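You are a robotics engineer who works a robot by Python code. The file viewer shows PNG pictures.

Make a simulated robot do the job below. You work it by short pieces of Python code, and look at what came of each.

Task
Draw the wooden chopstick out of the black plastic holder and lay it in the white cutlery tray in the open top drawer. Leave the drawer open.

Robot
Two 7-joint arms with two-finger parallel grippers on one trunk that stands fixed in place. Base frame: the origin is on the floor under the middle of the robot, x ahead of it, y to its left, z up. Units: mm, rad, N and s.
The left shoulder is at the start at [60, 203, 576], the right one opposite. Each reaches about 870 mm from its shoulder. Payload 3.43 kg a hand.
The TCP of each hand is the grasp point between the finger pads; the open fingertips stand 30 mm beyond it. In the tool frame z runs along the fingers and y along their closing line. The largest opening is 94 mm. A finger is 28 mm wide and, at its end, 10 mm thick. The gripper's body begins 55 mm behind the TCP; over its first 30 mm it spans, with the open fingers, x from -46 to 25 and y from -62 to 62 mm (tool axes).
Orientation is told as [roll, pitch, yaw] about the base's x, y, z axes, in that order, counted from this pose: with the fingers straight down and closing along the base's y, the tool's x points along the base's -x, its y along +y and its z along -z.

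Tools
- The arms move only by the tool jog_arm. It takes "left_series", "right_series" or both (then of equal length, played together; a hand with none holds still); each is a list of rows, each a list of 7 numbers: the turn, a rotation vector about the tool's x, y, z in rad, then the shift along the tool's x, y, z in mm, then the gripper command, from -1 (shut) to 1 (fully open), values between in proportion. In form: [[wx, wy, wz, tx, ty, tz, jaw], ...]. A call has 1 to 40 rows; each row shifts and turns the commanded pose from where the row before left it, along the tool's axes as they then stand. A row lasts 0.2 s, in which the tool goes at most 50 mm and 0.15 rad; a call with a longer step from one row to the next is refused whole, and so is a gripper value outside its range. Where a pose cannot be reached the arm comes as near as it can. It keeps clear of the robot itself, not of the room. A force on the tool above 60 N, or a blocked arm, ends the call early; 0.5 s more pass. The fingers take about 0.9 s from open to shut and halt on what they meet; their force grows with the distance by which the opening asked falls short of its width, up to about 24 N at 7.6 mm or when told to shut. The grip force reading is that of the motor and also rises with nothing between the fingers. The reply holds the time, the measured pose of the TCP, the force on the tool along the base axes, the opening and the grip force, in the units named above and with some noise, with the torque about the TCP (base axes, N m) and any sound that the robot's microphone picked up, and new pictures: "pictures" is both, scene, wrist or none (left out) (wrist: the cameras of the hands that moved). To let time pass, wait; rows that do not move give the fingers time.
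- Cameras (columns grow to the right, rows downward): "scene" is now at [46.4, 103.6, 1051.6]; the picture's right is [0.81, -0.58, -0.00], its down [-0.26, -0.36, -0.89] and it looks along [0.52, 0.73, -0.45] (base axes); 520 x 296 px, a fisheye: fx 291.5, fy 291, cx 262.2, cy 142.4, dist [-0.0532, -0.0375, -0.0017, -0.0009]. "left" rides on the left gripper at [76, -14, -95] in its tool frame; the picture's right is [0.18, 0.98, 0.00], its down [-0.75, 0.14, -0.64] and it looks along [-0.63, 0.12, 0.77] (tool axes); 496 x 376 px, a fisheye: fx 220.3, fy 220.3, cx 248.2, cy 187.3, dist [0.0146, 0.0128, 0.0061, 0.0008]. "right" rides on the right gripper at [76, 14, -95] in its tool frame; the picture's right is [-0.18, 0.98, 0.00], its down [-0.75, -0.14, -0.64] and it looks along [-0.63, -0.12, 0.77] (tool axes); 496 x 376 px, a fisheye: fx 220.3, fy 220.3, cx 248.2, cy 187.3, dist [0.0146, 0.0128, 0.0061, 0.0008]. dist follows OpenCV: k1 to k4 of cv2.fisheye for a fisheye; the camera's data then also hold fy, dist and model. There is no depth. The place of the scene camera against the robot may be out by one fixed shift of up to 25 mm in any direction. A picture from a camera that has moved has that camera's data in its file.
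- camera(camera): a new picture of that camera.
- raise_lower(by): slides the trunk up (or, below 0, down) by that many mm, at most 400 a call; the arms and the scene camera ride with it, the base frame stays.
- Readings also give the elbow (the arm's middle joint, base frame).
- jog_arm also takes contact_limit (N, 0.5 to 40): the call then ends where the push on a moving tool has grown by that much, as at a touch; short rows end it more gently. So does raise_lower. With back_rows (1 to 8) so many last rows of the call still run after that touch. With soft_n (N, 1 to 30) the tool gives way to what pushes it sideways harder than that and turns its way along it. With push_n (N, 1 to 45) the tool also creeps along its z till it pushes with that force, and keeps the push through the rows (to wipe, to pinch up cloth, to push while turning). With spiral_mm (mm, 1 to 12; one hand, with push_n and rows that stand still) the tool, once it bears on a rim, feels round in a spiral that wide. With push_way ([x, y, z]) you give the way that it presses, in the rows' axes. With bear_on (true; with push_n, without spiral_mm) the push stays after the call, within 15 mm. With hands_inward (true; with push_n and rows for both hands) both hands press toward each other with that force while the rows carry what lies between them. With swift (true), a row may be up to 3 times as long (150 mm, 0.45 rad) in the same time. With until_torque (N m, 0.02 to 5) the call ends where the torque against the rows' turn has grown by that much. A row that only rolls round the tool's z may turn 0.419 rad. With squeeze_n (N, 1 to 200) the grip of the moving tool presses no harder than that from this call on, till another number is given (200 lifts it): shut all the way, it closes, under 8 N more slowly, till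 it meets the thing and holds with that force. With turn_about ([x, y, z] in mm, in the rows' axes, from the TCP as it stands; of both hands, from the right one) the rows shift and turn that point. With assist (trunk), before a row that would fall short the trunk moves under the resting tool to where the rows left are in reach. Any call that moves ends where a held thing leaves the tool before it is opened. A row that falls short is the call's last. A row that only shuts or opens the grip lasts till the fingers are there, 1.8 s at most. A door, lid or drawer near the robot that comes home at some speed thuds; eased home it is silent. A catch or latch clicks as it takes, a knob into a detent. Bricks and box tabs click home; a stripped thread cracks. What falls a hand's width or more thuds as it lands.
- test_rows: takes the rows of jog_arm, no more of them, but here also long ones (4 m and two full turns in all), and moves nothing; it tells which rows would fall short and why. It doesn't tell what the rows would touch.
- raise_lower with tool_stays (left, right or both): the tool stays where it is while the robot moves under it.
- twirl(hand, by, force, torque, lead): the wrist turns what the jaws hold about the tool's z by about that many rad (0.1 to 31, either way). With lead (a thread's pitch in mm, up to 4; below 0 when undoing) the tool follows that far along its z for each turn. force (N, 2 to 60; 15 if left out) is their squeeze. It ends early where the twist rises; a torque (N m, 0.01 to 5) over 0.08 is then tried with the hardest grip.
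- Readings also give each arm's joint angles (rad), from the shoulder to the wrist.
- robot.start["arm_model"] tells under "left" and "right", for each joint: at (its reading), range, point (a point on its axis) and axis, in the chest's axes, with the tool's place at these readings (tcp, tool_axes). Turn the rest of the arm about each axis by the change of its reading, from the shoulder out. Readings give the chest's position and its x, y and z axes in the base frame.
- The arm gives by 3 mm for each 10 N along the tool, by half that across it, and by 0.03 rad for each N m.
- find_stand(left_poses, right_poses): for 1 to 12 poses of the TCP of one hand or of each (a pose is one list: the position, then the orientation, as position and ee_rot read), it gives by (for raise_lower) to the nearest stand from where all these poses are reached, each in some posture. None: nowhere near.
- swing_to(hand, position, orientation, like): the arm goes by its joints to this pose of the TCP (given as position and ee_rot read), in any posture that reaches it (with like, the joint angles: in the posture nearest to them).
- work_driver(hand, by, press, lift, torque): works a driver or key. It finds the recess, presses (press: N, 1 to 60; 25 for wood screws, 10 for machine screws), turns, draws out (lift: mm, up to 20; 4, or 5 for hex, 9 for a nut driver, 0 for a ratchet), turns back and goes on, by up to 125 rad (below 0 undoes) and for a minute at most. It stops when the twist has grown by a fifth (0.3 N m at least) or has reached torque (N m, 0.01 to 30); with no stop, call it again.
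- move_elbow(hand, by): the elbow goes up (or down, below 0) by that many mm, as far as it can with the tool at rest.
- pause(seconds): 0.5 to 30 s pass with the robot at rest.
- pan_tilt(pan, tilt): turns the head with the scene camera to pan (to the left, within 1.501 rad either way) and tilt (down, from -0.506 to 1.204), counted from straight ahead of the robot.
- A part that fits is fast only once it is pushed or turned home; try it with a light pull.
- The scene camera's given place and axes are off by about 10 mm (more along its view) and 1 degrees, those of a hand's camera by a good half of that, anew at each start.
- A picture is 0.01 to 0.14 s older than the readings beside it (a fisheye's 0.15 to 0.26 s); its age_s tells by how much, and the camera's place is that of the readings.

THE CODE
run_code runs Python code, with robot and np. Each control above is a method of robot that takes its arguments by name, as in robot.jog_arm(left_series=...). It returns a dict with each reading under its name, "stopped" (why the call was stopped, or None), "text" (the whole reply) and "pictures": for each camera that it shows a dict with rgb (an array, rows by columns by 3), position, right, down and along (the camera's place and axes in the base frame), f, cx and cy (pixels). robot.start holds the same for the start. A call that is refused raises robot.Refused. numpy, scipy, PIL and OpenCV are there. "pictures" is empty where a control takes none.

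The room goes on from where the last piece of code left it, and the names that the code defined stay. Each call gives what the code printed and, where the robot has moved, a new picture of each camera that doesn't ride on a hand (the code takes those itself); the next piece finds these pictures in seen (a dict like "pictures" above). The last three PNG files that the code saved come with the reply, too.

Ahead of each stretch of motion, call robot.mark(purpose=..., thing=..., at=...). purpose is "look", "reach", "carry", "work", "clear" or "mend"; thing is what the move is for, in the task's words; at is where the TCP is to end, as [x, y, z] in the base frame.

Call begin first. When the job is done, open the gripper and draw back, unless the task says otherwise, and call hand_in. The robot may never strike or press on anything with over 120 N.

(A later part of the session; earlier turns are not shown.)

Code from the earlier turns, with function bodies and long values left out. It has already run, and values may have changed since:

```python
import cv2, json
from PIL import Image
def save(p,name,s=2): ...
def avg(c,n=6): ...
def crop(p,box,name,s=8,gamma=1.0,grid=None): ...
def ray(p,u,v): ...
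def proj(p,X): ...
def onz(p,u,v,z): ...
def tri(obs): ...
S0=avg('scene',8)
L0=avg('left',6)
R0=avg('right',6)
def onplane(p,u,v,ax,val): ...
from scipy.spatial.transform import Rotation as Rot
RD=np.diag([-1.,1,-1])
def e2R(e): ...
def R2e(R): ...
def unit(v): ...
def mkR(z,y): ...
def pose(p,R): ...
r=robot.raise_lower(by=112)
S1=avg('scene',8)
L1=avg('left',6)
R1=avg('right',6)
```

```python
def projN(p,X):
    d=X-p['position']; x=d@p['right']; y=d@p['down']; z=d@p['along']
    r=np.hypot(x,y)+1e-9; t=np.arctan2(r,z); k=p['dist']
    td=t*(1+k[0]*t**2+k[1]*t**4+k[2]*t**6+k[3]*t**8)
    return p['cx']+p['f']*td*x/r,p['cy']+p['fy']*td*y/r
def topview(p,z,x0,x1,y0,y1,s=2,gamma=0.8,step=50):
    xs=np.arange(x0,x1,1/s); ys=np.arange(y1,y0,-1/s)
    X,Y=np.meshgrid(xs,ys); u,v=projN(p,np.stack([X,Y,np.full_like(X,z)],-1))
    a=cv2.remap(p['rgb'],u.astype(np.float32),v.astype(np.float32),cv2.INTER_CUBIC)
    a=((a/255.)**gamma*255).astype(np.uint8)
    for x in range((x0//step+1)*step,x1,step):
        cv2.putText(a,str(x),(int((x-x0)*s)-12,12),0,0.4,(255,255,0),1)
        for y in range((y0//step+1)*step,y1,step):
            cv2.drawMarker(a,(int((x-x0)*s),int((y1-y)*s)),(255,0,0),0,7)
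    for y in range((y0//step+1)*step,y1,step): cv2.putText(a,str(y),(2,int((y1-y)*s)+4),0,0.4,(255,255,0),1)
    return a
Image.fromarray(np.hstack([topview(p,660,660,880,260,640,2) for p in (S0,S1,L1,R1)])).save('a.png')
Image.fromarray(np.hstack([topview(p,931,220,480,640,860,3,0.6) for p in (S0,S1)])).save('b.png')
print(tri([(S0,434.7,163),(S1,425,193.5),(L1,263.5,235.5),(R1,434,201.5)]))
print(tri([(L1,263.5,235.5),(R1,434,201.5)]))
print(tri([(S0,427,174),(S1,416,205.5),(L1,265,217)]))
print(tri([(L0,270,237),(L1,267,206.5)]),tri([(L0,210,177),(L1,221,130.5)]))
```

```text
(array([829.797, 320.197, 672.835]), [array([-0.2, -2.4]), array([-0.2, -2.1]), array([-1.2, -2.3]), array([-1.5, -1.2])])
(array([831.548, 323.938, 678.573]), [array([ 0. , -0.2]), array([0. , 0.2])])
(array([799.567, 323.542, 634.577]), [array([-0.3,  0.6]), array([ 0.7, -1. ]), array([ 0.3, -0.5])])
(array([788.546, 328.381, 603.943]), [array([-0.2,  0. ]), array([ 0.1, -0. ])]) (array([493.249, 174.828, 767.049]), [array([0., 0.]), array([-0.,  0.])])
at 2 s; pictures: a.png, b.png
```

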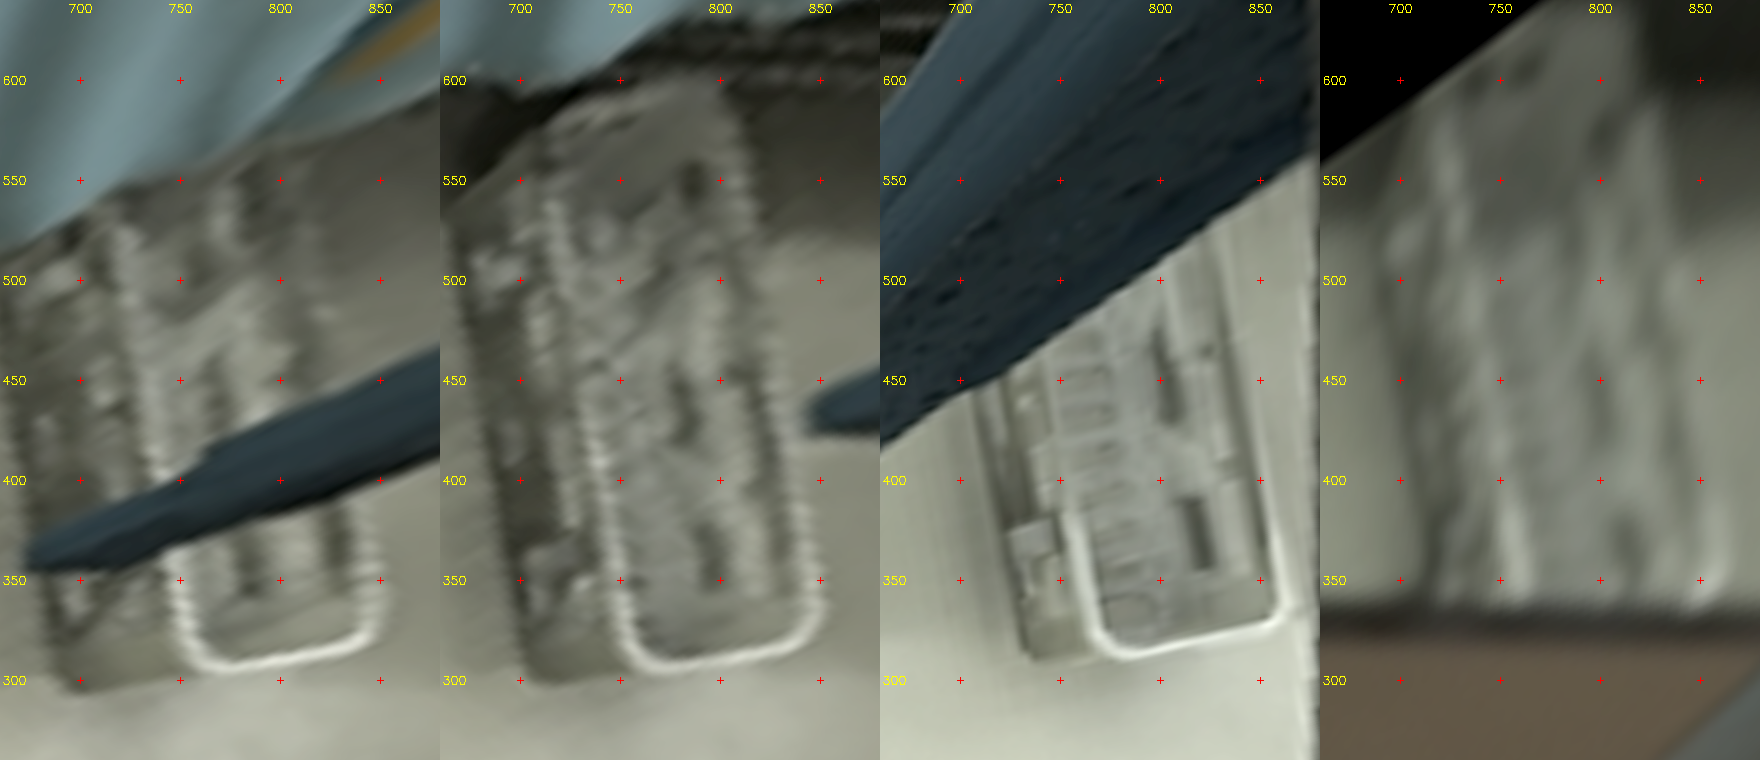

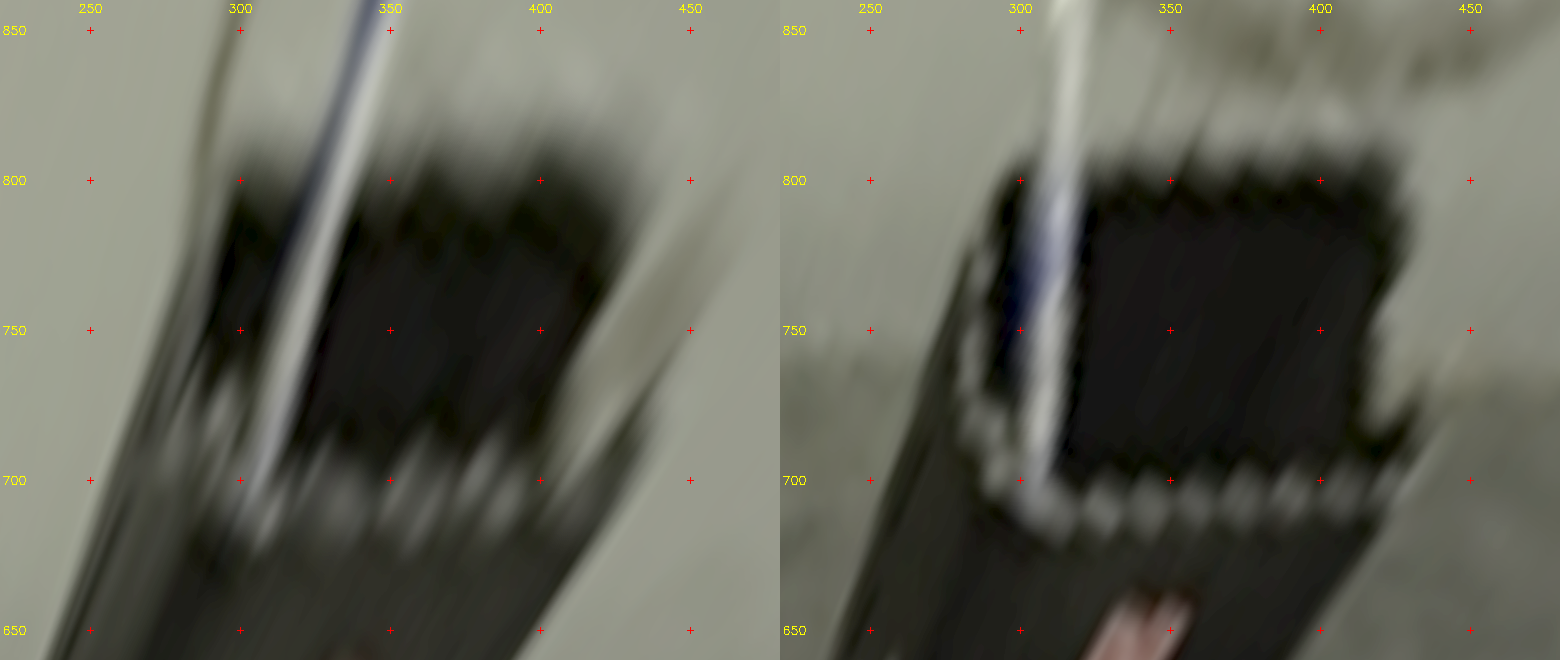

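```python
from scipy.spatial.transform import Slerp
from scipy.interpolate import PchipInterpolator
def cur(r): return np.array(r['left_position'],float), e2R(r['left_ee_rot'])
def jaw(w): return float(np.clip(w/47.-1,-1,1))
def rows_from(p0,R0_,seq):
    rows=[];p=p0;R=R0_
    for q,Q,j in seq:
        rows.append([*map(float,Rot.from_matrix(R.T@Q).as_rotvec()),*map(float,R.T@(q-p)),float(j)]); p,R=q,Q
    return rows
def ease(n):
    t=np.arange(1,n+1)/n; return 0.35*t+0.65*(3*t**2-2*t**3)
def line(p0,Ra,p1,Rb,n,j0,j1,e=True):
    s=ease(n) if e else np.arange(1,n+1)/n
    rv=Rot.from_matrix(Rb@Ra.T).as_rotvec()
    return [(p0+(p1-p0)*t,Rot.from_rotvec(rv*t).as_matrix()@Ra,j0+(j1-j0)*t) for t in s]
top=np.array([251,681,988.]); d=unit([0.62,0.36,-0.69])
h=unit([-d[1],d[0],0]); dn=np.cross(h,d); print(h,dn)
ax=unit([-0.16,0.987,0]); rad=np.array([ax[1],-ax[0],0])
def trayR(t):
    t=np.radians(t); z=rad*np.sin(t)+np.array([0,0,-np.cos(t)]); return mkR(z,np.cross(z,-ax))
p0,Rc=cur(r)
for a in (0,10,20):
    z=np.cos(np.radians(a))*h+np.sin(np.radians(a))*dn
    Rg=mkR(z,np.cross(z,-d)); g=top+35*d-20*z
    Rt=trayR(36); pt=np.array([805,360,637.])-20*Rt[:,2]
    Rm=mkR([0,0.45,-0.9],[-0.8,0.55,0.2])
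    seq=[(g-110*z,Rg,0),(g,Rg,0),(g-d*100+[0,0,90],Rg,0),(np.array([480,450,1030.]),Rm,0),(pt+[-60,-20,160],Rt,0),(pt,Rt,0)]
    print(a,z,robot.test_rows(left_series=rows_from(p0,Rc,seq))['text'])
```

```text
[-0.502  0.865  0.   ] [-0.6   -0.348 -0.721]
0 [-0.502  0.865  0.   ] left hand would fall short: row 1, 4, 5, 6 (row 1: joint 6 at its end (1 is at the shoulder); short by 361.0 mm and 1.484 rad; another posture of the arm reaches the last pose; with assist the robot looks for a place from which the rows are in reach)
10 [-0.599  0.791 -0.125] left hand would fall short: row 1, 2, 4, 5, 6 (row 1: joint 6 at its end (1 is at the shoulder); short by 373.0 mm and 1.379 rad; another posture of the arm reaches the last pose; with assist the robot looks for a place from which the rows are in reach)
20 [-0.677  0.694 -0.246] left hand would fall short: row 1, 2, 3, 4, 5 (row 1: joint 6 at its end (1 is at the shoulder); short by 392.0 mm and 1.274 rad; another posture of the arm reaches the last pose; with assist the robot looks for a place from which the rows are in reach)
at 2 s; pictures: scene
```

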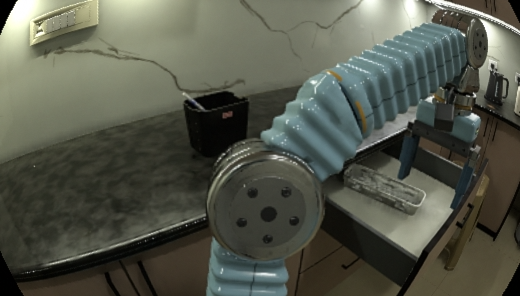

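```python
from scipy.optimize import least_squares
AM=robot.start['arm_model']['left']
q_at=np.array(AM['at']); rng_=np.array(AM['range']); PT=np.array(AM['point']); AXS=np.array([unit(a) for a in AM['axis']])
CH=np.array(r['chest position']); CR=np.array(r['chest axes']).T
def rod(a,t):
    K=np.array([[0,-a[2],a[1]],[a[2],0,-a[0]],[-a[1],a[0],0]]); return np.eye(3)+np.sin(t)*K+(1-np.cos(t))*K@K
def fk(q,full=False):
    R=np.eye(3);t=np.zeros(3);pts=[]
    for i in range(7):
        pts.append(CH+CR@(R@PT[i]+t))
        Ri=rod(AXS[i],q[i]-q_at[i]); ti=PT[i]-Ri@PT[i]
        t=R@ti+t; R=R@Ri
    p=CH+CR@(R@np.array(AM['tcp'])+t); Rr=CR@R@np.array(AM['tool_axes']).T
    return (p,Rr,pts) if full else (p,Rr)
def ik(p,R,q0,w=1.0):
    def f(q):
        a,b=fk(q); return np.r_[a-p,300*Rot.from_matrix(b@R.T).as_rotvec(),w*(q-q0)]
    s=least_squares(f,np.clip(q0,rng_[:,0]+1e-3,rng_[:,1]-1e-3),bounds=(rng_[:,0],rng_[:,1]))
    return s.x,np.linalg.norm(s.fun[:6])
q0=np.array(r['left_joint angles']); print(fk(q0))
rs=np.random.default_rng(0)
for a in (0,15):
    z=np.cos(np.radians(a))*h+np.sin(np.radians(a))*dn
    Rg=mkR(z,np.cross(z,-d)); g=top+35*d-20*z
    for n,(p,R) in dict(pre=(g-110*z,Rg),g=(g,Rg),out=(g-d*100+[0,0,90],Rg)).items():
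        for k in range(4):
            q,e=ik(p,R,q0+(rs.normal(size=7)*0.8 if k else 0)); pts=fk(q,True)[2]
            print(a,n,q.round(2),round(e,1),pts[3].round(),pts[5].round())
for k in range(5):
    q,e=ik(pt,Rt,q0+(rs.normal(size=7)*0.8 if k else 0)); pts=fk(q,True)[2]
    print('tray',q.round(2),round(e,1),pts[3].round(),pts[5].round())
```

```text
(array([423.416, 202.634, 969.588]), array([[-1.   , -0.001, -0.001],
       [-0.001,  1.   ,  0.001],
       [ 0.001,  0.001, -1.   ]]))
0 pre [-0.12  0.12 -0.4   1.6  -1.8   1.87 -0.52] 0.0 [ 135.  324. 1002.] [441. 404. 964.]
0 pre [ 0.21  0.11 -0.04  1.6  -1.84  1.91 -0.53] 0.0 [132. 334. 999.] [441. 404. 964.]
0 pre [-0.48  0.15 -0.83  1.6  -1.74  1.8  -0.51] 0.0 [ 140.  307. 1007.] [441. 404. 964.]
0 pre [-0.63  0.18 -1.01  1.6  -1.7   1.76 -0.5 ] 0.0 [ 145.  296. 1009.] [441. 404. 964.]
0 g [ 0.06  0.06 -0.48  1.57 -1.84  1.6  -0.54] 0.0 [ 113.  338. 1001.] [386. 499. 964.]
0 g [ 0.7   0.06  0.2   1.57 -1.88  1.64 -0.55] 0.0 [107. 348. 997.] [386. 499. 964.]
0 g [-0.51  0.12 -1.13  1.57 -1.77  1.52 -0.52] 0.0 [ 125.  320. 1006.] [386. 499. 964.]
0 g [ 0.13  0.06 -0.41  1.57  1.3  -1.6   2.6 ] 0.0 [ 112.  340. 1000.] [386. 499. 964.]
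0 out [ 0.09 -0.11 -0.22  1.29 -1.97  1.67 -1.03] 0.0 [  58.  328. 1009.] [ 324.  463. 1123.]
0 out [ 0.81 -0.12  0.39  1.29 -1.86  1.59 -1.  ] 0.0 [  66.  308. 1017.] [ 324.  463. 1123.]
0 out [-0.72  0.71 -2.31  1.29 -0.68  0.84 -1.24] 0.0 [232. 189. 987.] [ 324.  463. 1123.]
0 out [-0.99  0.52 -2.18  1.29 -1.14  1.05 -1.04] 0.0 [ 169.  206. 1015.] [ 324.  463. 1123.]
15 pre [-0.11  0.32 -0.54  1.13 -1.54  1.87 -0.75] 0.0 [199. 314. 983.] [ 487.  444. 1026.]
15 pre [-0.49  0.54 -1.33  1.13 -1.12  1.59 -0.82] 0.0 [239. 250. 979.] [ 487.  444. 1026.]
15 pre [ 0.29  0.84  2.05  0.03  2.31  1.94 -1.38] 54.6 [303. 321. 902.] [ 531.  476. 1063.]
15 pre [ 0.29  0.29  0.05  1.13 -1.74  2.01 -0.76] 0.0 [188. 346. 974.] [ 487.  444. 1026.]
15 g [ 0.07  0.2  -0.55  1.26 -1.56  1.66 -0.7 ] 0.0 [158. 340. 989.] [ 417.  526. 1006.]
15 g [ 0.09  0.2  -0.52  1.26 -1.57  1.67 -0.7 ] 0.0 [158. 341. 989.] [ 417.  526. 1006.]
15 g [ 0.18  0.19 -0.4   1.26 -1.59  1.69 -0.7 ] 0.0 [154. 346. 987.] [ 417.  526. 1006.]
15 g [-2.25 -1.29 -0.49  1.26  1.93  1.94 -1.97] 0.0 [275. 470. 726.] [ 417.  526. 1006.]
15 out [-0.08  0.12 -0.54  0.87 -1.73  1.76 -1.19] 0.0 [ 133.  330. 1000.] [ 355.  490. 1165.]
15 out [-2.25 -0.78 -0.69  0.87  2.27  1.98 -1.98] 0.0 [218. 441. 881.] [ 355.  490. 1165.]
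15 out [ 0.07  0.11 -0.34  0.87 -1.77  1.78 -1.2 ] 0.0 [131. 335. 999.] [ 355.  490. 1165.]
15 out [ 0.72  0.11  0.46  0.87 -1.94  1.85 -1.22] 0.0 [125. 351. 993.] [ 355.  490. 1165.]
tray [ 0.03  0.97 -0.28  0.73 -0.1   0.77  1.55] 0.0 [362. 279. 837.] [674. 339. 819.]
tray [ 0.06  0.96 -0.2   0.73 -0.2   0.78  1.59] 0.0 [360. 285. 836.] [674. 339. 819.]
tray [ 0.1   0.95 -0.08  0.73 -0.32  0.78  1.64] 0.0 [359. 293. 835.] [674. 339. 819.]
tray [-0.18  1.12 -1.08  0.73 -2.33 -0.86 -1.93] 0.0 [377. 224. 823.] [674. 339. 819.]
tray [ 0.12  0.95 -0.04  0.73 -0.37  0.79  1.66] 0.0 [359. 296. 834.] [674. 339. 819.]
at 2 s; pictures: none, as the robot has not moved
```

```python
z=h.copy(); Rg=mkR(z,np.cross(z,-d)); g=top+35*d-20*z
pre=g-85*z
qpre,e=ik(pre,Rg,np.array([-0.4,0.15,-0.7,1.6,-1.75,1.8,-0.5])); print(qpre,e)
def jline(qa,qb,n,j0,j1,pa=None,Ra=None,bump=np.zeros(7)):
    out=[]; fa,Fa=fk(qa)
    dp=np.zeros(3) if pa is None else pa-fa
    dr=np.zeros(3) if Ra is None else Rot.from_matrix(Ra@Fa.T).as_rotvec()
    for t in ease(n):
        p,R=fk(qa+(qb-qa)*t+bump*4*t*(1-t)); R=Rot.from_matrix(R).as_matrix()
        out.append((p+dp*(1-t),Rot.from_rotvec(dr*(1-t)).as_matrix()@R,j0+(j1-j0)*t))
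    return out
seq=jline(q0,qpre,18,1,jaw(50),p0,Rc,np.array([0,0,0,0,0,-0.1,0]))
rows=rows_from(p0,Rc,seq)
for s,w in zip(seq,rows): print(s[0].round(),s[1][:,2].round(2),round(np.linalg.norm(w[:3]),3),round(np.linalg.norm(w[3:6]),1))
print(robot.test_rows(left_series=rows)['text'])
print(robot.test_rows(left_series=rows_from(p0,Rc,seq+[(g,Rg,0),(g-d*100+[0,0,90],Rg,0)]))['text'])
```

```text
[-0.363  0.117 -0.736  1.606 -1.776  1.773 -0.519] 0.00023223149181802574
[430. 213. 961.] [ 0.01  0.04 -1.  ] 0.038 13.0
[436. 230. 955.] [ 0.02  0.09 -1.  ] 0.054 18.6
[442. 251. 948.] [ 0.02  0.15 -0.99] 0.069 23.4
[448. 277. 941.] [ 0.02  0.23 -0.97] 0.082 27.5
[451. 307. 935.] [ 0.01  0.32 -0.95] 0.094 30.8
[451. 340. 929.] [-0.01  0.42 -0.91] 0.104 33.3
[448. 375. 926.] [-0.04  0.51 -0.86] 0.114 34.8
[442. 409. 924.] [-0.09  0.6  -0.79] 0.121 35.4
[432. 443. 924.] [-0.14  0.68 -0.72] 0.127 35.1
[420. 475. 926.] [-0.2   0.75 -0.63] 0.131 33.9
[406. 503. 930.] [-0.26  0.8  -0.54] 0.133 32.0
[392. 528. 935.] [-0.32  0.84 -0.44] 0.131 29.4
[377. 549. 941.] [-0.37  0.86 -0.34] 0.126 26.4
[363. 567. 946.] [-0.41  0.88 -0.25] 0.118 23.0
[350. 580. 952.] [-0.45  0.88 -0.17] 0.106 19.4
[340. 591. 957.] [-0.47  0.88 -0.1 ] 0.091 15.7
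[331. 598. 961.] [-0.49  0.87 -0.04] 0.073 11.9
[326. 603. 964.] [-0.5   0.86 -0.  ] 0.052 8.0
every row is in reach
every row is in reach
at 2 s; pictures: scene
```

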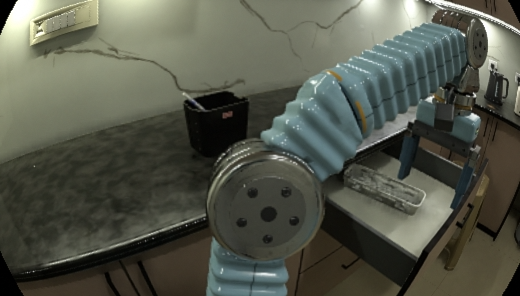

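```python
robot.mark(purpose='reach',thing='wooden chopstick',at=[float(v) for v in pre])
r=robot.jog_arm(left_series=rows); print(r['text'])
L2=avg('left',6); S2=avg('scene',6)
print(pre,R2e(Rg))
save(L2,'a.png',3); save(S2,'b.png',2)
print(proj(L2,top),proj(L2,top+80*d),proj(L2,top+250*d))
```

```text
t: 6.5
left_position: [324.1, 602.9, 967.1]
left_ee_rot: [1.565, 0.765, 0.523]
left_force: [0.5, 0.5, 0.4]
left_moment: [0.03, 0.06, -0.02]
left_gripper_width: 50.1
left_gripper_force: 0.2
left_joint angles: [-0.063, 0.086, -0.391, 1.597, -1.819, 1.815, -0.545]
left_elbow: [124.3, 324.0, 1000.3]
right_position: [425.1, -201.9, 969.2]
right_ee_rot: [0.001, 0.001, 0.0]
right_force: [0.3, -0.3, -0.4]
right_moment: [0.0, -0.03, 0.01]
right_gripper_width: 93.9
right_gripper_force: 0.1
right_joint angles: [-0.382, 0.215, 0.07, 1.047, -0.365, 2.012, 0.316]
right_elbow: [160.7, -275.3, 1009.1]
left joints allow a turn about the tool's z of: [2.443, -3.491]
trunk travel left (down, up): [-243.0, 7.0]
chest position: [0.9, 0.4, 686.9]
chest axes: [[1.0, 0.0, -0.0018], [0.0, 1.0, -0.0006], [0.0018, 0.0006, 1.0]]
head pan, tilt: [0.948, 0.464]
[325.532 602.86  963.73 ] [1.571 0.766 0.526]
[252.324  82.689] [237.728 156.089] [221.348 246.778]
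at 6 s; pictures: scene, a.png, b.png
```

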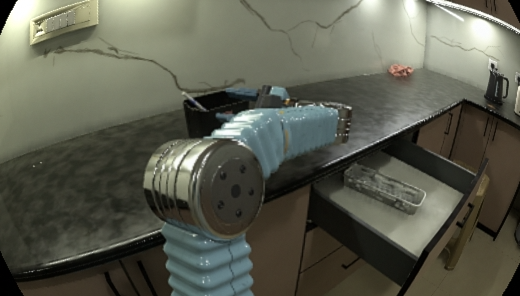

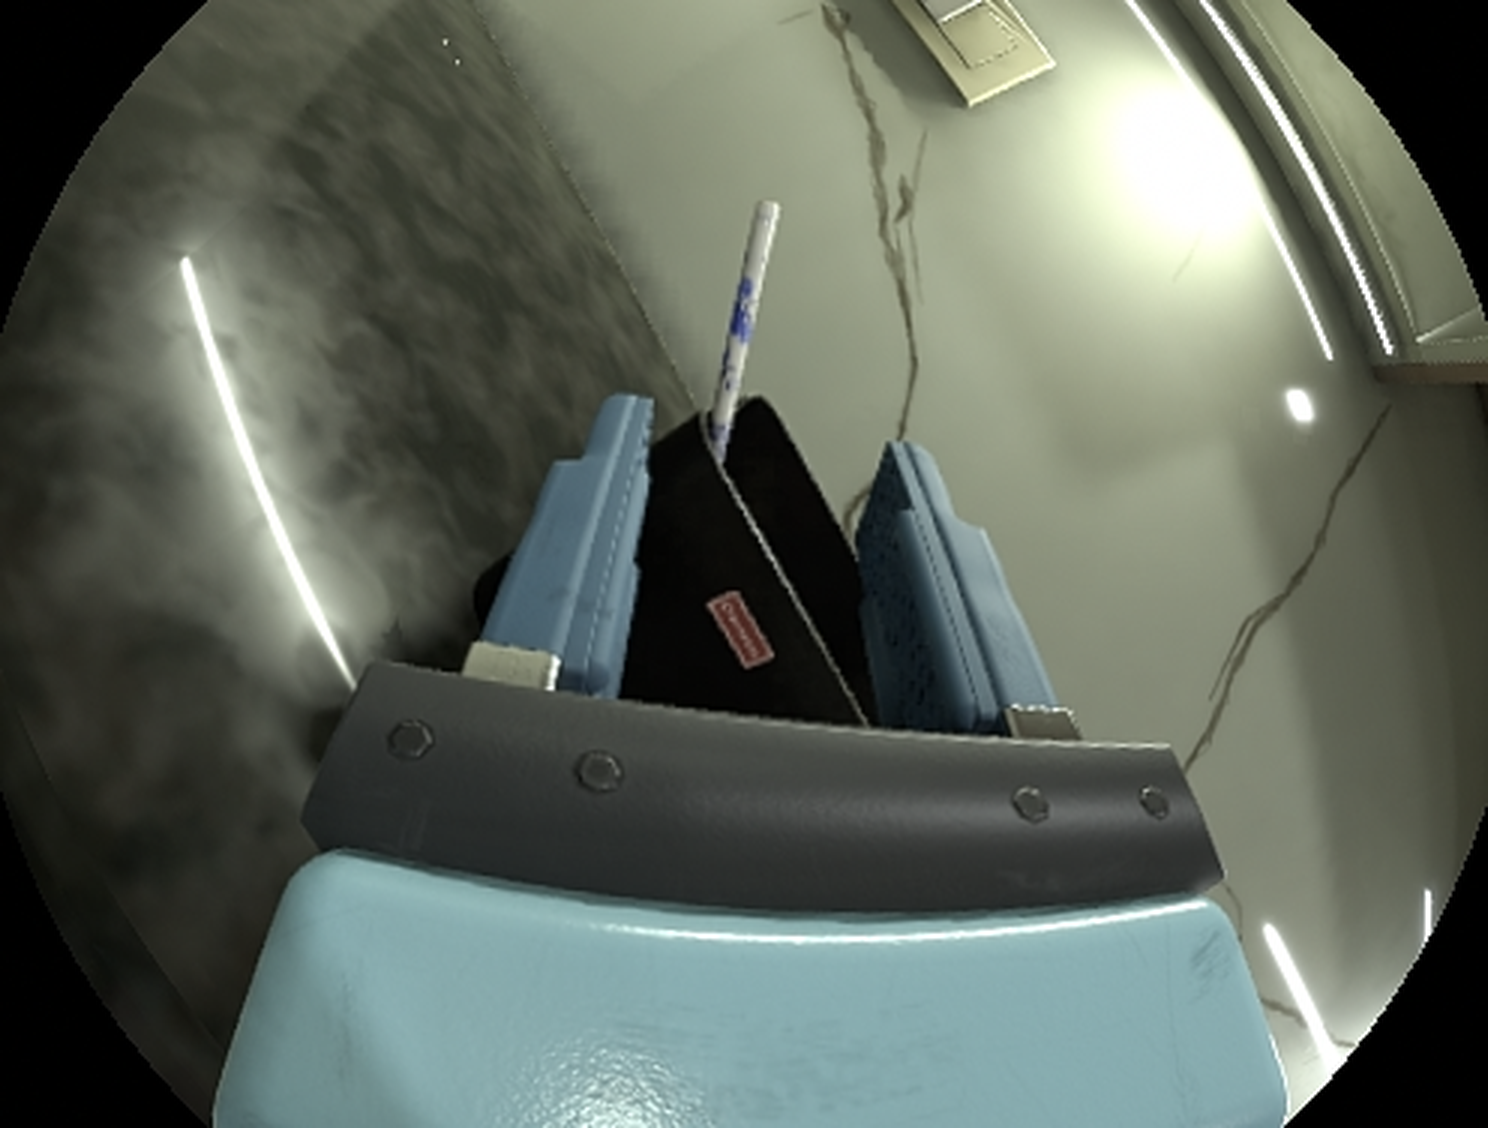

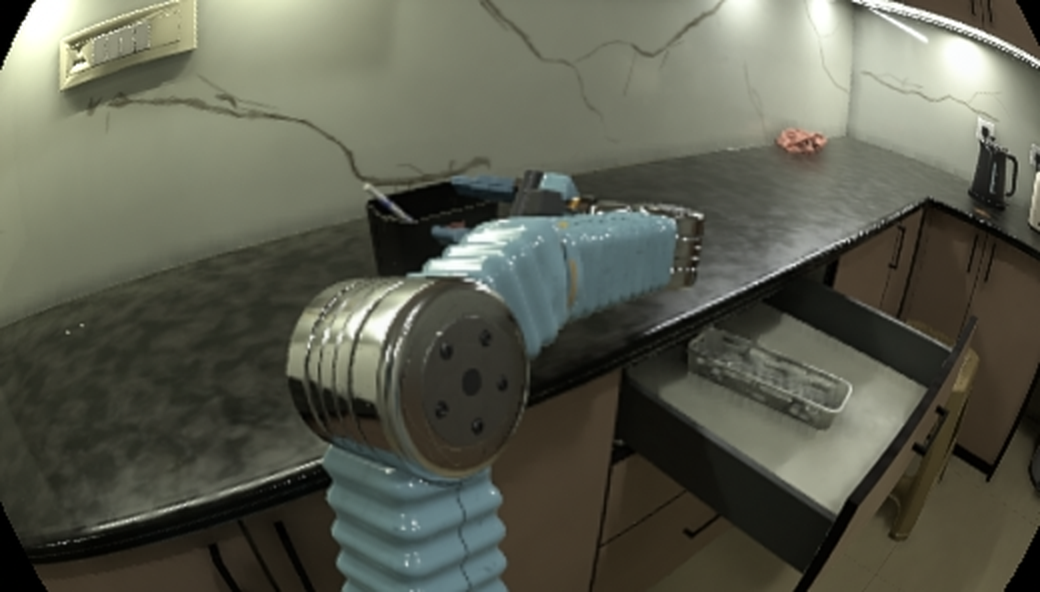

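```python
crop(L2,(190,55,330,200),'a.png',8,0.9,10)
crop(S2,(170,75,300,145),'b.png',10,0.7,10)
def toolpose(p):
    C=np.stack([p['right'],p['down'],p['along']],1)
    R=C@CT.T; R=Rot.from_matrix(R).as_matrix()
    return p['position']-R@np.array([76,-14,-95.]),R
Rs=e2R(robot.start['left_ee_rot']); CT=Rs.T@np.stack([L0['right'],L0['down'],L0['along']],1); print(CT.T)
p2,R2=toolpose(L2); print(p2,R2e(R2)); print(toolpose(L1)[0],toolpose(L0)[0])
for sy in (-1,1):
    for x in (14,0,-14):
        print(sy,x,proj(L2,p2+R2@[x,sy*25,30]),proj(S2,p2+R2@[x,sy*30,30]),proj(L2,p2+R2@[x,sy*47,30]))
print(tri([(S0,179.7,42.6),(S1,183,93.2),(L2,255.7,68)]))
print(tri([(S0,225.7,69.6),(S1,227,114.2),(L2,246.5,209.5)]))
```

```text
[[ 0.184  0.983  0.   ]
 [-0.753  0.141 -0.643]
 [-0.632  0.118  0.766]]
[324.73  602.401 967.716] [1.569 0.765 0.525]
[425.784 202.405 967.978] [424.41  202.8   855.848]
-1 14 [212.682 130.891] [211.172 112.385] [178.669 126.43 ]
-1 0 [210.603 149.808] [214.135 115.126] [178.314 145.4  ]
-1 -14 [208.886 166.944] [216.994 117.769] [178.269 162.632]
1 14 [289.746 143.882] [220.73   86.866] [320.24  150.143]
1 0 [283.923 161.461] [223.412  89.972] [313.26  166.768]
1 -14 [278.527 177.434] [226.006  92.976] [306.683 181.945]
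(array([245.568, 666.244, 993.57 ]), [array([-0.1, -1.9]), array([ 0.1, -0.5]), array([-5.5,  2.4])])
(array([355.051, 680.672, 916.496]), [array([-1.2, -1.9]), array([-0.6, -1. ]), array([-5.5,  6.1])])
at 6 s; pictures: a.png, b.png
```

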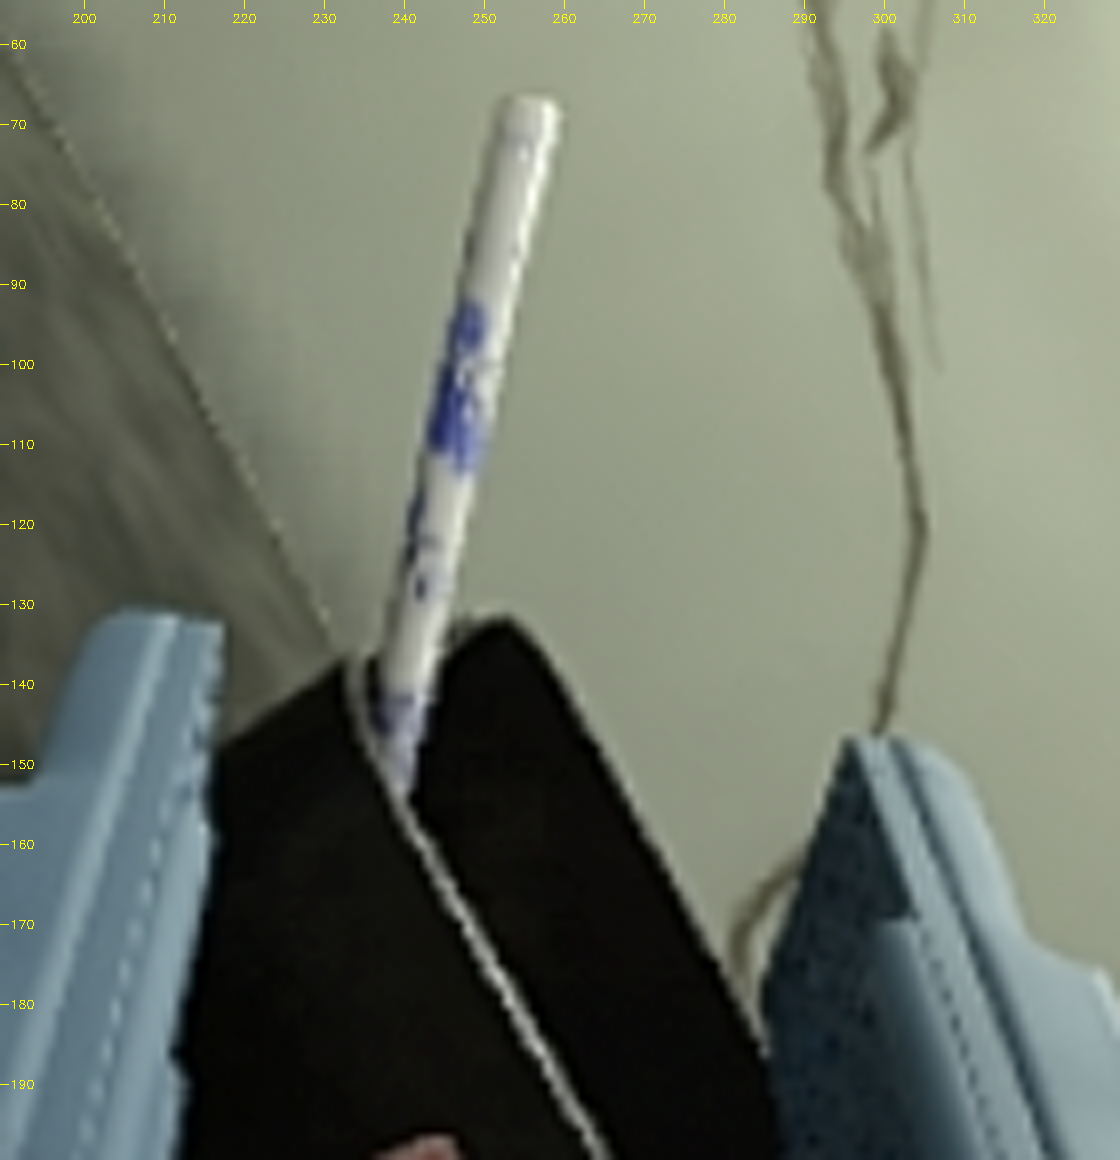

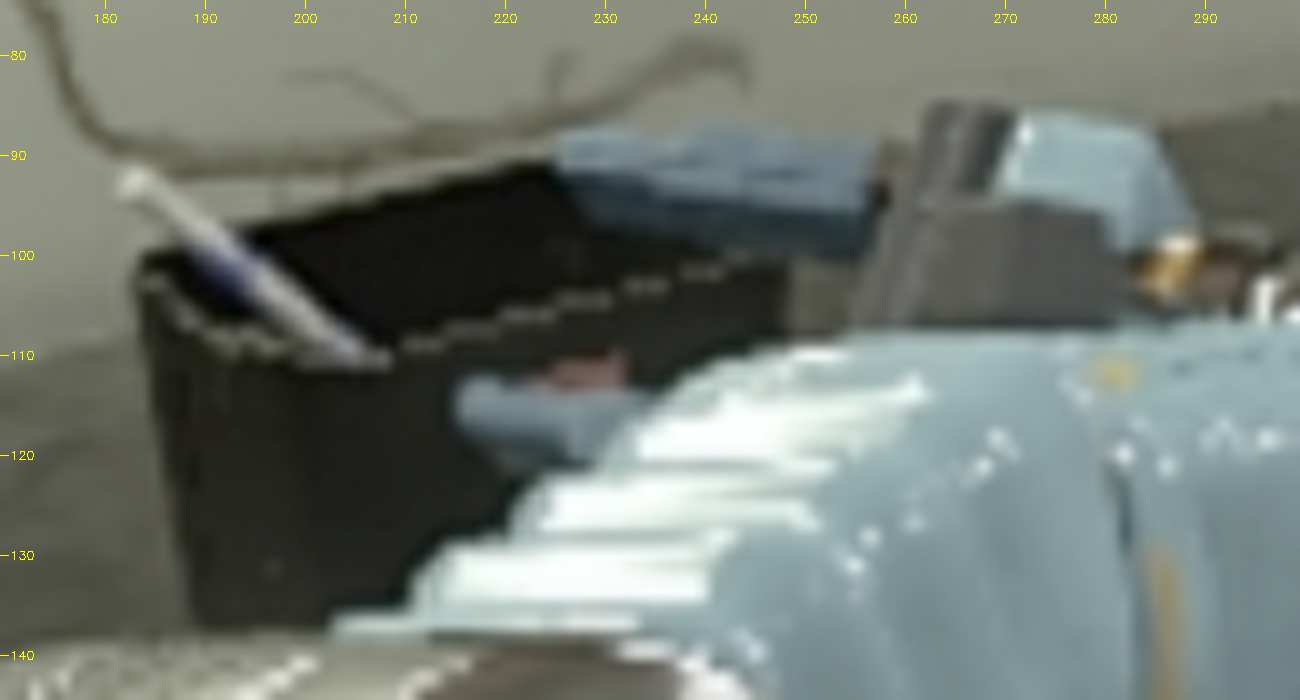

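```python
V=dict(S0=S0,S1=S1,S2=S2,L0=L0,L1=L1,L2=L2,R0=R0,R1=R1)
OBS={
'top':[('S0',179.5,42.4),('S1',182.7,93.0),('L2',255.7,68)],
'label':[('S0',225.7,69.6),('S1',227,114.2),('L2',246.5,209.5)],
'blue':[('S0',190.3,54.3),('S1',192.6,102.5),('L2',246,104)],
'crack':[('S0',172.5,46.5),('S1',174,76.5),('L2',298,87)],
'switch':[('S1',30.3,45.7),('L2',323,35)],
'dtop':[('S0',446,206.5),('S1',425.5,251),('L0',210,176.3),('L1',221,130.5)],
'dbot':[('S0',415,272.5),('L0',225,113.2),('L1',229.5,96),('R0',438,98.5)],
'sidebot':[('S0',418,257.5),('S1',401,286.3),('L0',227,133.5),('L1',231.5,112.5)],
'trayff':[('S0',434.2,162),('S1',424.3,192.7),('L1',263.5,235.5),('R1',434,201.5)],
'spot':[('S0',189.3,115.4),('S1',193.6,155.9)],
}
# points fixed to the fingers: (view, side, opening, xsign, u, v)
FO=[('L2',-1,50.1,1,217.2,132.5),('L2',1,50.1,1,295.3,147),('L2',1,50.1,-1,284.8,178.5),('L1',1,94.2,1,325,153),('L1',1,94.2,-1,312,183),('L1',-1,94.2,1,182.5,128)]
SO=[('S2','L2',[13,-31,30],215.5,114.5),('S2','L2',[13,31,30],225,89.5)]
def corr(p,c):
    q=dict(p); C=np.stack([p['right'],p['down'],p['along']],1); C2=C@Rot.from_rotvec(c[3:]).as_matrix()
    q['position']=p['position']+C@c[:3]; q['right'],q['down'],q['along']=C2.T; return q
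def bundle(verbose=True):
    names=list(OBS); X0=np.concatenate([tri([(V[v],a,b) for v,a,b in OBS[n]])[0] for n in names])
    def f(x):
        cs=dict(S=x[:6],L=x[6:12],R=x[12:18]); W={k:corr(p,cs[k[0]]) for k,p in V.items()}
        fx,fz,fy=x[18:21]
        res=[x[:3]/12,x[3:6]/0.012,x[6:9]/3.5,x[9:12]/0.007,x[12:15]/3.5,x[15:18]/0.007,[(fx-13.5)/1,(fz-30)/1,fy/0.7]]
        for i,n in enumerate(names):
            for v,a,b in OBS[n]: res.append((proj(W[v],x[21+3*i:24+3*i])-[a,b])/0.7)
        for v,s,w,xs,a,b in FO:
            p,R=toolpose(V[v]); res.append((proj(W[v],p+R@[xs*fx,s*(w/2+fy),fz])-[a,b])/0.7)
        for v,l,X,a,b in SO:
            p,R=toolpose(V[l]); res.append((proj(W[v],p+R@X)-[a,b])/1.0)
        return np.concatenate(res)
    s=least_squares(f,np.r_[np.zeros(18),13.5,30,0,X0],x_scale='jac',loss='soft_l1'); x=s.x
    cs=dict(S=x[:6],L=x[6:12],R=x[12:18]); PTS={n:x[21+3*i:24+3*i] for i,n in enumerate(names)}
    W={k:corr(p,cs[k[0]]) for k,p in V.items()}
    if verbose:
        print(cs,x[18:21],s.cost)
        for n in names: print(n,PTS[n].round(1),[(proj(W[v],PTS[n])-[a,b]).round(1).tolist() for v,a,b in OBS[n]])
    return cs,PTS,W
cs,PTS,W=bundle()
def nrm(p,a,b): return unit(np.cross(ray(p,*a),ray(p,*b)))
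N=np.array([nrm(W['S0'],(179.7,42.6),(200.3,63)),nrm(W['S1'],(183,93.2),(203.3,110)),nrm(W['L2'],(255.7,68),(239,150))])
dd=np.linalg.svd(N)[2][-1]; dd*=-np.sign(dd[2]); print(dd,N@dd)
print('in tool',R2.T@(PTS['top']-p2),R2.T@dd)
```

```text
{'S': array([ -4.283,   7.521, -16.668,   0.018,  -0.001,  -0.002]), 'L': array([-2.266, -0.403,  0.005,  0.004, -0.006, -0.005]), 'R': array([-2.126,  0.808,  5.541, -0.004, -0.007, -0.001])} [13.355 30.075  0.518] 93.83156924104178
top [238.8 677.3 995.6] [[0.0, 1.6], [0.0, 1.2], [0.6, -0.2]]
label [349.  679.6 922.6] [[-0.2, -0.2], [0.1, 0.2], [0.0, 0.0]]
blue [262.4 679.7 970.5] [[-0.4, -0.5], [0.3, 0.1], [-0.1, 0.1]]
crack [ 252.7  766.5 1021.1] [[-0.3, -15.2], [0.6, -0.7], [-1.1, 0.2]]
switch [-374.2 1964.8 1217.6] [[0.1, -1.6], [-34.8, 0.1]]
dtop [494.  170.  763.9] [[-0.9, 0.3], [0.0, -1.0], [-0.5, -0.1], [0.2, 0.1]]
dbot [488.3 168.4 590.5] [[-0.3, -1.7], [-0.4, 0.0], [0.4, -0.9], [-0.5, 0.2]]
sidebot [523.2 179.5 598.1] [[1.6, 0.2], [2.3, 0.5], [0.7, 0.4], [0.8, -0.8]]
trayff [840.9 320.5 669.7] [[-0.3, 0.4], [0.3, -0.1], [-0.1, 0.3], [0.2, -0.1]]
spot [267.2 724.7 813.4] [[0.0, -0.0], [-0.0, 0.0]]
[ 0.676  0.245 -0.695] [ 0.003 -0.005  0.001]
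in tool [ 45.833  -5.143 107.958] [-0.992 -0.011 -0.127]
at 6 s; pictures: none, as the robot has not moved
```

```python
del OBS['crack']; OBS['switch']=[('S1',97.8,24),('L2',323,35)]
cs,PTS,W=bundle()
N=np.array([nrm(W['S0'],(179.7,42.6),(200.3,63)),nrm(W['S1'],(183,93.2),(203.3,110)),nrm(W['L2'],(255.7,68),(239,150))])
dd=np.linalg.svd(N)[2][-1]; dd*=-np.sign(dd[2]); print(dd,N@dd)
print('in tool',R2.T@(PTS['top']-p2),R2.T@dd)
Image.fromarray(np.hstack([topview(W[k],941,220,460,640,840,2.5,0.6) for k in ('S0','S1','L2')])).save('b.png')
```

```text
{'S': array([ -5.443,  -0.873, -12.789,   0.006,  -0.002,  -0.007]), 'L': array([-3.9  ,  0.734, -1.534,  0.008,  0.003, -0.   ]), 'R': array([-0.759,  0.79 ,  3.449, -0.002, -0.004, -0.001])} [13.458 29.395  0.841] 15.170746388687268
top [238.  678.5 996.1] [[0.0, 0.4], [-0.0, 0.3], [0.3, -0.1]]
label [351.  687.8 918.9] [[-0.2, -0.2], [0.0, -0.1], [-0.1, 0.1]]
blue [261.7 681.7 970.5] [[-0.4, -1.4], [0.3, -0.6], [-0.5, 0.2]]
switch [  86.2 1083.1 1181.9] [[-0.0, 0.1], [0.1, 0.0]]
dtop [488.4 171.6 771.9] [[-0.2, 0.6], [-0.1, -0.5], [-0.1, 0.4], [-0.0, -0.4]]
dbot [485.5 170.8 594. ] [[-1.1, -0.9], [-0.4, 0.1], [-0.0, -0.8], [-0.3, 0.3]]
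sidebot [518.2 182.1 605.6] [[1.1, 0.3], [1.3, 0.4], [0.9, 0.5], [0.4, -0.9]]
trayff [836.5 323.  672.3] [[-0.2, 0.4], [0.1, -0.1], [-0.2, 0.4], [0.1, -0.2]]
spot [265.7 724.5 811.8] [[0.0, -0.0], [-0.0, 0.0]]
[ 0.671  0.257 -0.695] [ 0.005 -0.006  0.002]
in tool [ 46.263  -4.802 109.314] [-0.993 -0.01  -0.114]
at 6 s; pictures: b.png
```

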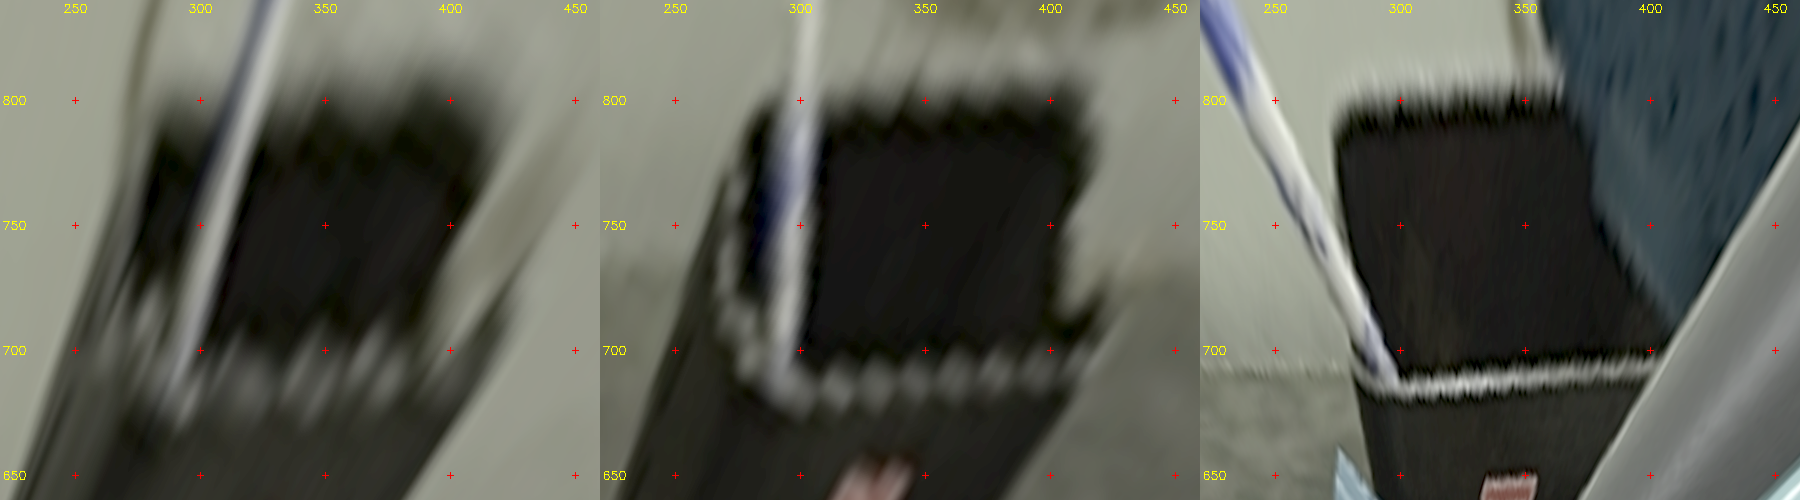

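```python
top=PTS['top']; d=dd.copy(); z=unit([-d[1],d[0],0]); Rg=mkR(z,np.cross(z,-d)); g=top+36*d-21*z
pre2=g-34*z
seq=line(p2,R2,pre2,Rg,5,jaw(50),jaw(36)); rows=rows_from(p2,R2,seq)
robot.mark(purpose='reach',thing='wooden chopstick',at=[float(v) for v in g])
r=robot.jog_arm(left_series=rows)
def show(r): print({k:v for k,v in r.items() if k.startswith('left') or k in('stopped','t')}); print([l for l in r['text'].split('\n') if not l.startswith(('left_','right_','chest','head','trunk','t:'))])
show(r)
L3=avg('left',6); S3=avg('scene',6); p3,R3=toolpose(L3); print(pre2,p3,Rot.from_matrix(Rg.T@R3).as_rotvec())
crop(L3,(190,55,330,215),'a.png',7,0.9,10); crop(S3,(160,70,290,140),'b.png',10,0.7,10)
print(proj(corr(L3,cs['L']),top),proj(corr(L3,cs['L']),PTS['blue']),proj(corr(L3,cs['L']),top+75*d))
```

```text
{'stopped': None, 't': 8.1, 'left_position': [282.6, 637.0, 970.1], 'left_ee_rot': [1.57, 0.772, 0.364], 'left_force': [0.4, -0.9, -0.5], 'left_moment': [-0.04, -0.05, 0.01], 'left_gripper_width': 35.1, 'left_gripper_force': 0.1, 'left_joint angles': [-0.04, -0.11, -0.408, 1.768, -1.937, 1.621, -0.559], 'left_elbow': [58.5, 336.0, 1007.4], "left joints allow a turn about the tool's z of": [2.443, -3.491]}
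["left joints allow a turn about the tool's z of: [2.443, -3.491]"]
[281.846 636.361 971.09 ] [282.341 637.312 971.437] [-0.003 -0.002  0.004]
[261.09   94.442] [248.703 140.459] [242.601 179.014]
at 8 s; pictures: scene, a.png, b.png
```

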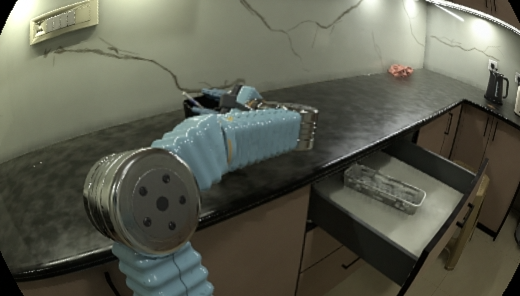

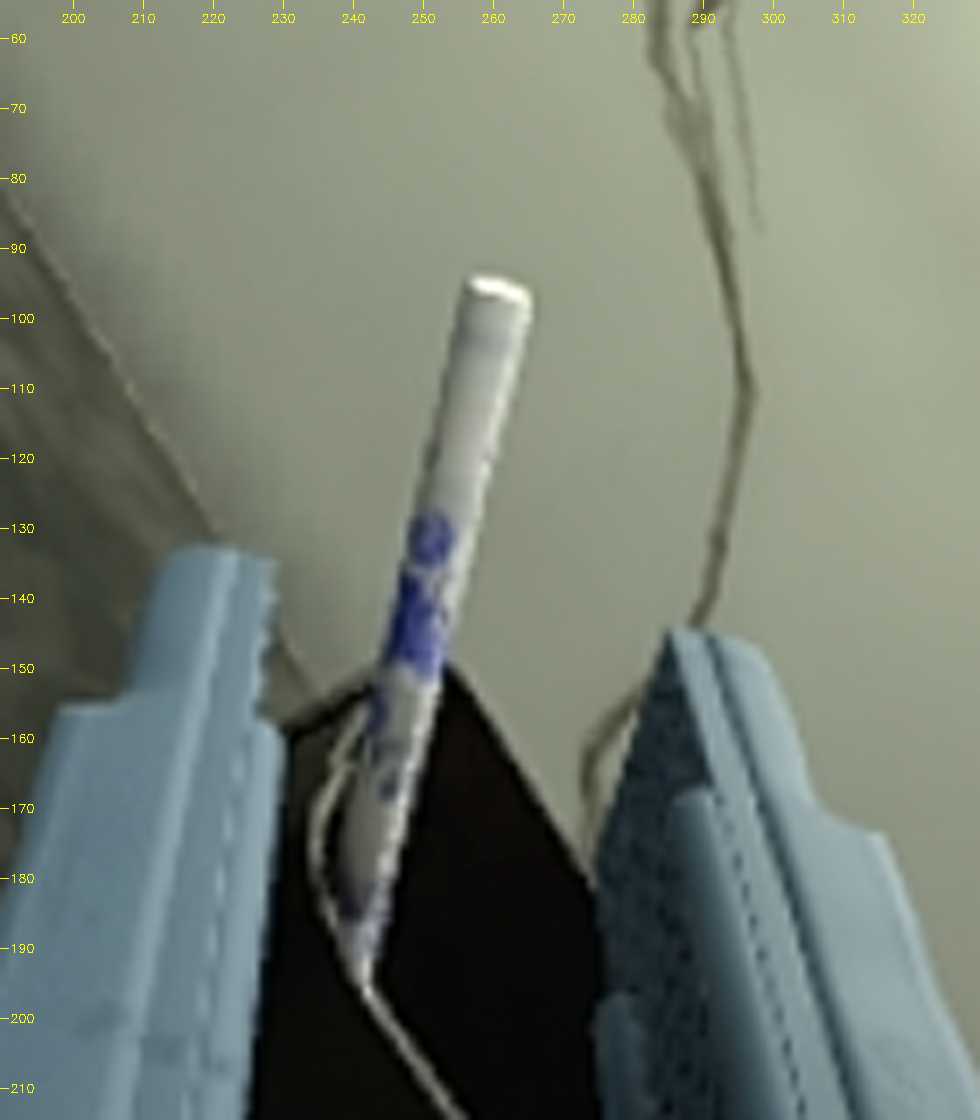

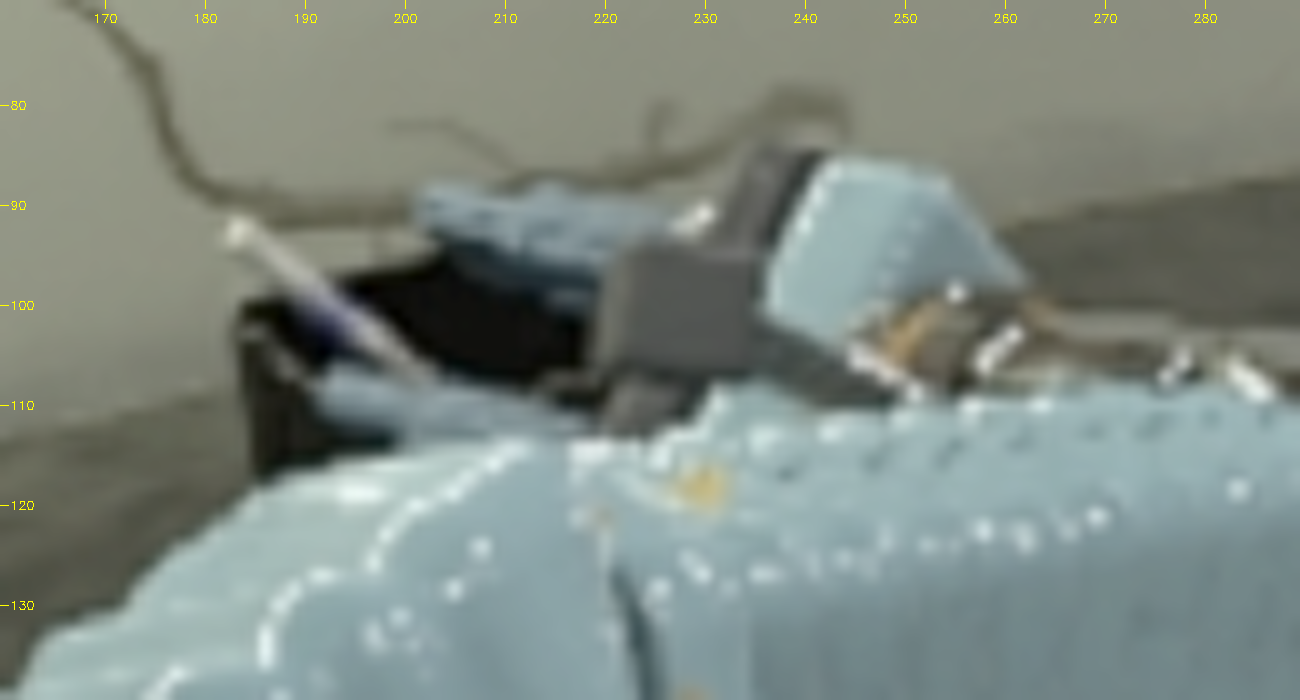

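```python
V.update(L3=L3,S3=S3)
OBS['top']=[('S0',179.5,42.4),('S1',182.7,93.0),('L2',255.8,67),('L3',260.7,95.7)]
del OBS['blue']
OBS['b1']=[('L2',248.2,92),('L3',252,127.5)]
OBS['b2']=[('L2',247.3,113.5),('L3',250.2,151.3)]
OBS['b3']=[('L2',242.2,127.7),('L3',244.8,167)]
OBS['b4']=[('L2',238,143.5),('L3',240,183)]
FO+= [('L3',-1,35.1,1,228.5,134.3),('L3',1,35.1,1,285,144.8)]
SO+= [('S3','L3',[13,-23.5,30],191.8,108.5),('S3','L3',[13,23.5,30],201.5,90)]
cs,PTS,W=bundle()
N=np.array([nrm(W['S0'],(179.7,42.6),(200.3,63)),nrm(W['S1'],(183,93.2),(203.3,110)),3*nrm(W['L2'],(255.7,68),(239,150)),3*nrm(W['L3'],(260.7,95.7),(241.5,184))])
dd=np.linalg.svd(N)[2][-1]; dd*=-np.sign(dd[2]); print(dd,N@dd)
for n in ('top','b1','b2','b3','b4'): print(n,R3.T@(PTS[n]-p3))
print(R3.T@dd)
```

```text
{'S': array([ -4.84 ,  -0.805, -11.946,   0.005,  -0.002,  -0.008]), 'L': array([-3.739,  0.181, -1.863,  0.005,  0.002, -0.002]), 'R': array([-0.941,  1.016,  3.631, -0.002, -0.005, -0.001])} [13.507 29.721  0.998] 14.437340602479328
top [238.3 676.1 996. ] [[0.3, 0.1], [0.2, 0.2], [-0.2, 0.5], [0.1, -0.6]]
label [351.2 687.8 918.6] [[-0.3, -0.4], [-0.1, -0.4], [-0.2, 0.3]]
switch [  86.5 1082.9 1180.2] [[-0.1, 0.1], [0.1, 0.0]]
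dtop [488.8 171.4 771.8] [[-0.2, 0.7], [-0.1, -0.4], [-0.1, 0.5], [0.1, -0.5]]
dbot [486.4 170.4 593.8] [[-1.0, -0.8], [-0.4, 0.1], [0.0, -0.9], [-0.3, 0.3]]
sidebot [519.  181.8 605.5] [[1.2, 0.3], [1.4, 0.5], [0.9, 0.5], [0.5, -1.0]]
trayff [839.4 323.8 670.9] [[-0.2, 0.4], [0.1, -0.3], [-0.2, 0.3], [0.1, -0.2]]
spot [266.2 724.2 810.8] [[0.1, -0.0], [-0.1, 0.0]]
b1 [254.6 676.3 978.9] [[-0.1, 0.0], [0.1, -0.0]]
b2 [269.5 684.1 966.7] [[-0.4, 0.1], [0.3, -0.1]]
b3 [278.3 686.1 955.5] [[-0.1, 0.0], [0.1, -0.0]]
b4 [288.9 690.4 943.1] [[-0.2, 0.0], [0.1, -0.0]]
[ 0.671  0.263 -0.693] [ 0.005 -0.007  0.001 -0.   ]
top [36.76  -1.557 51.856]
b1 [13.849 -3.159 46.318]
b2 [-6.592 -0.26  48.282]
b3 [-20.807  -1.953  46.995]
b4 [-37.679  -2.951  47.29 ]
[-1.     0.006  0.008]
at 8 s; pictures: none, as the robot has not moved
```

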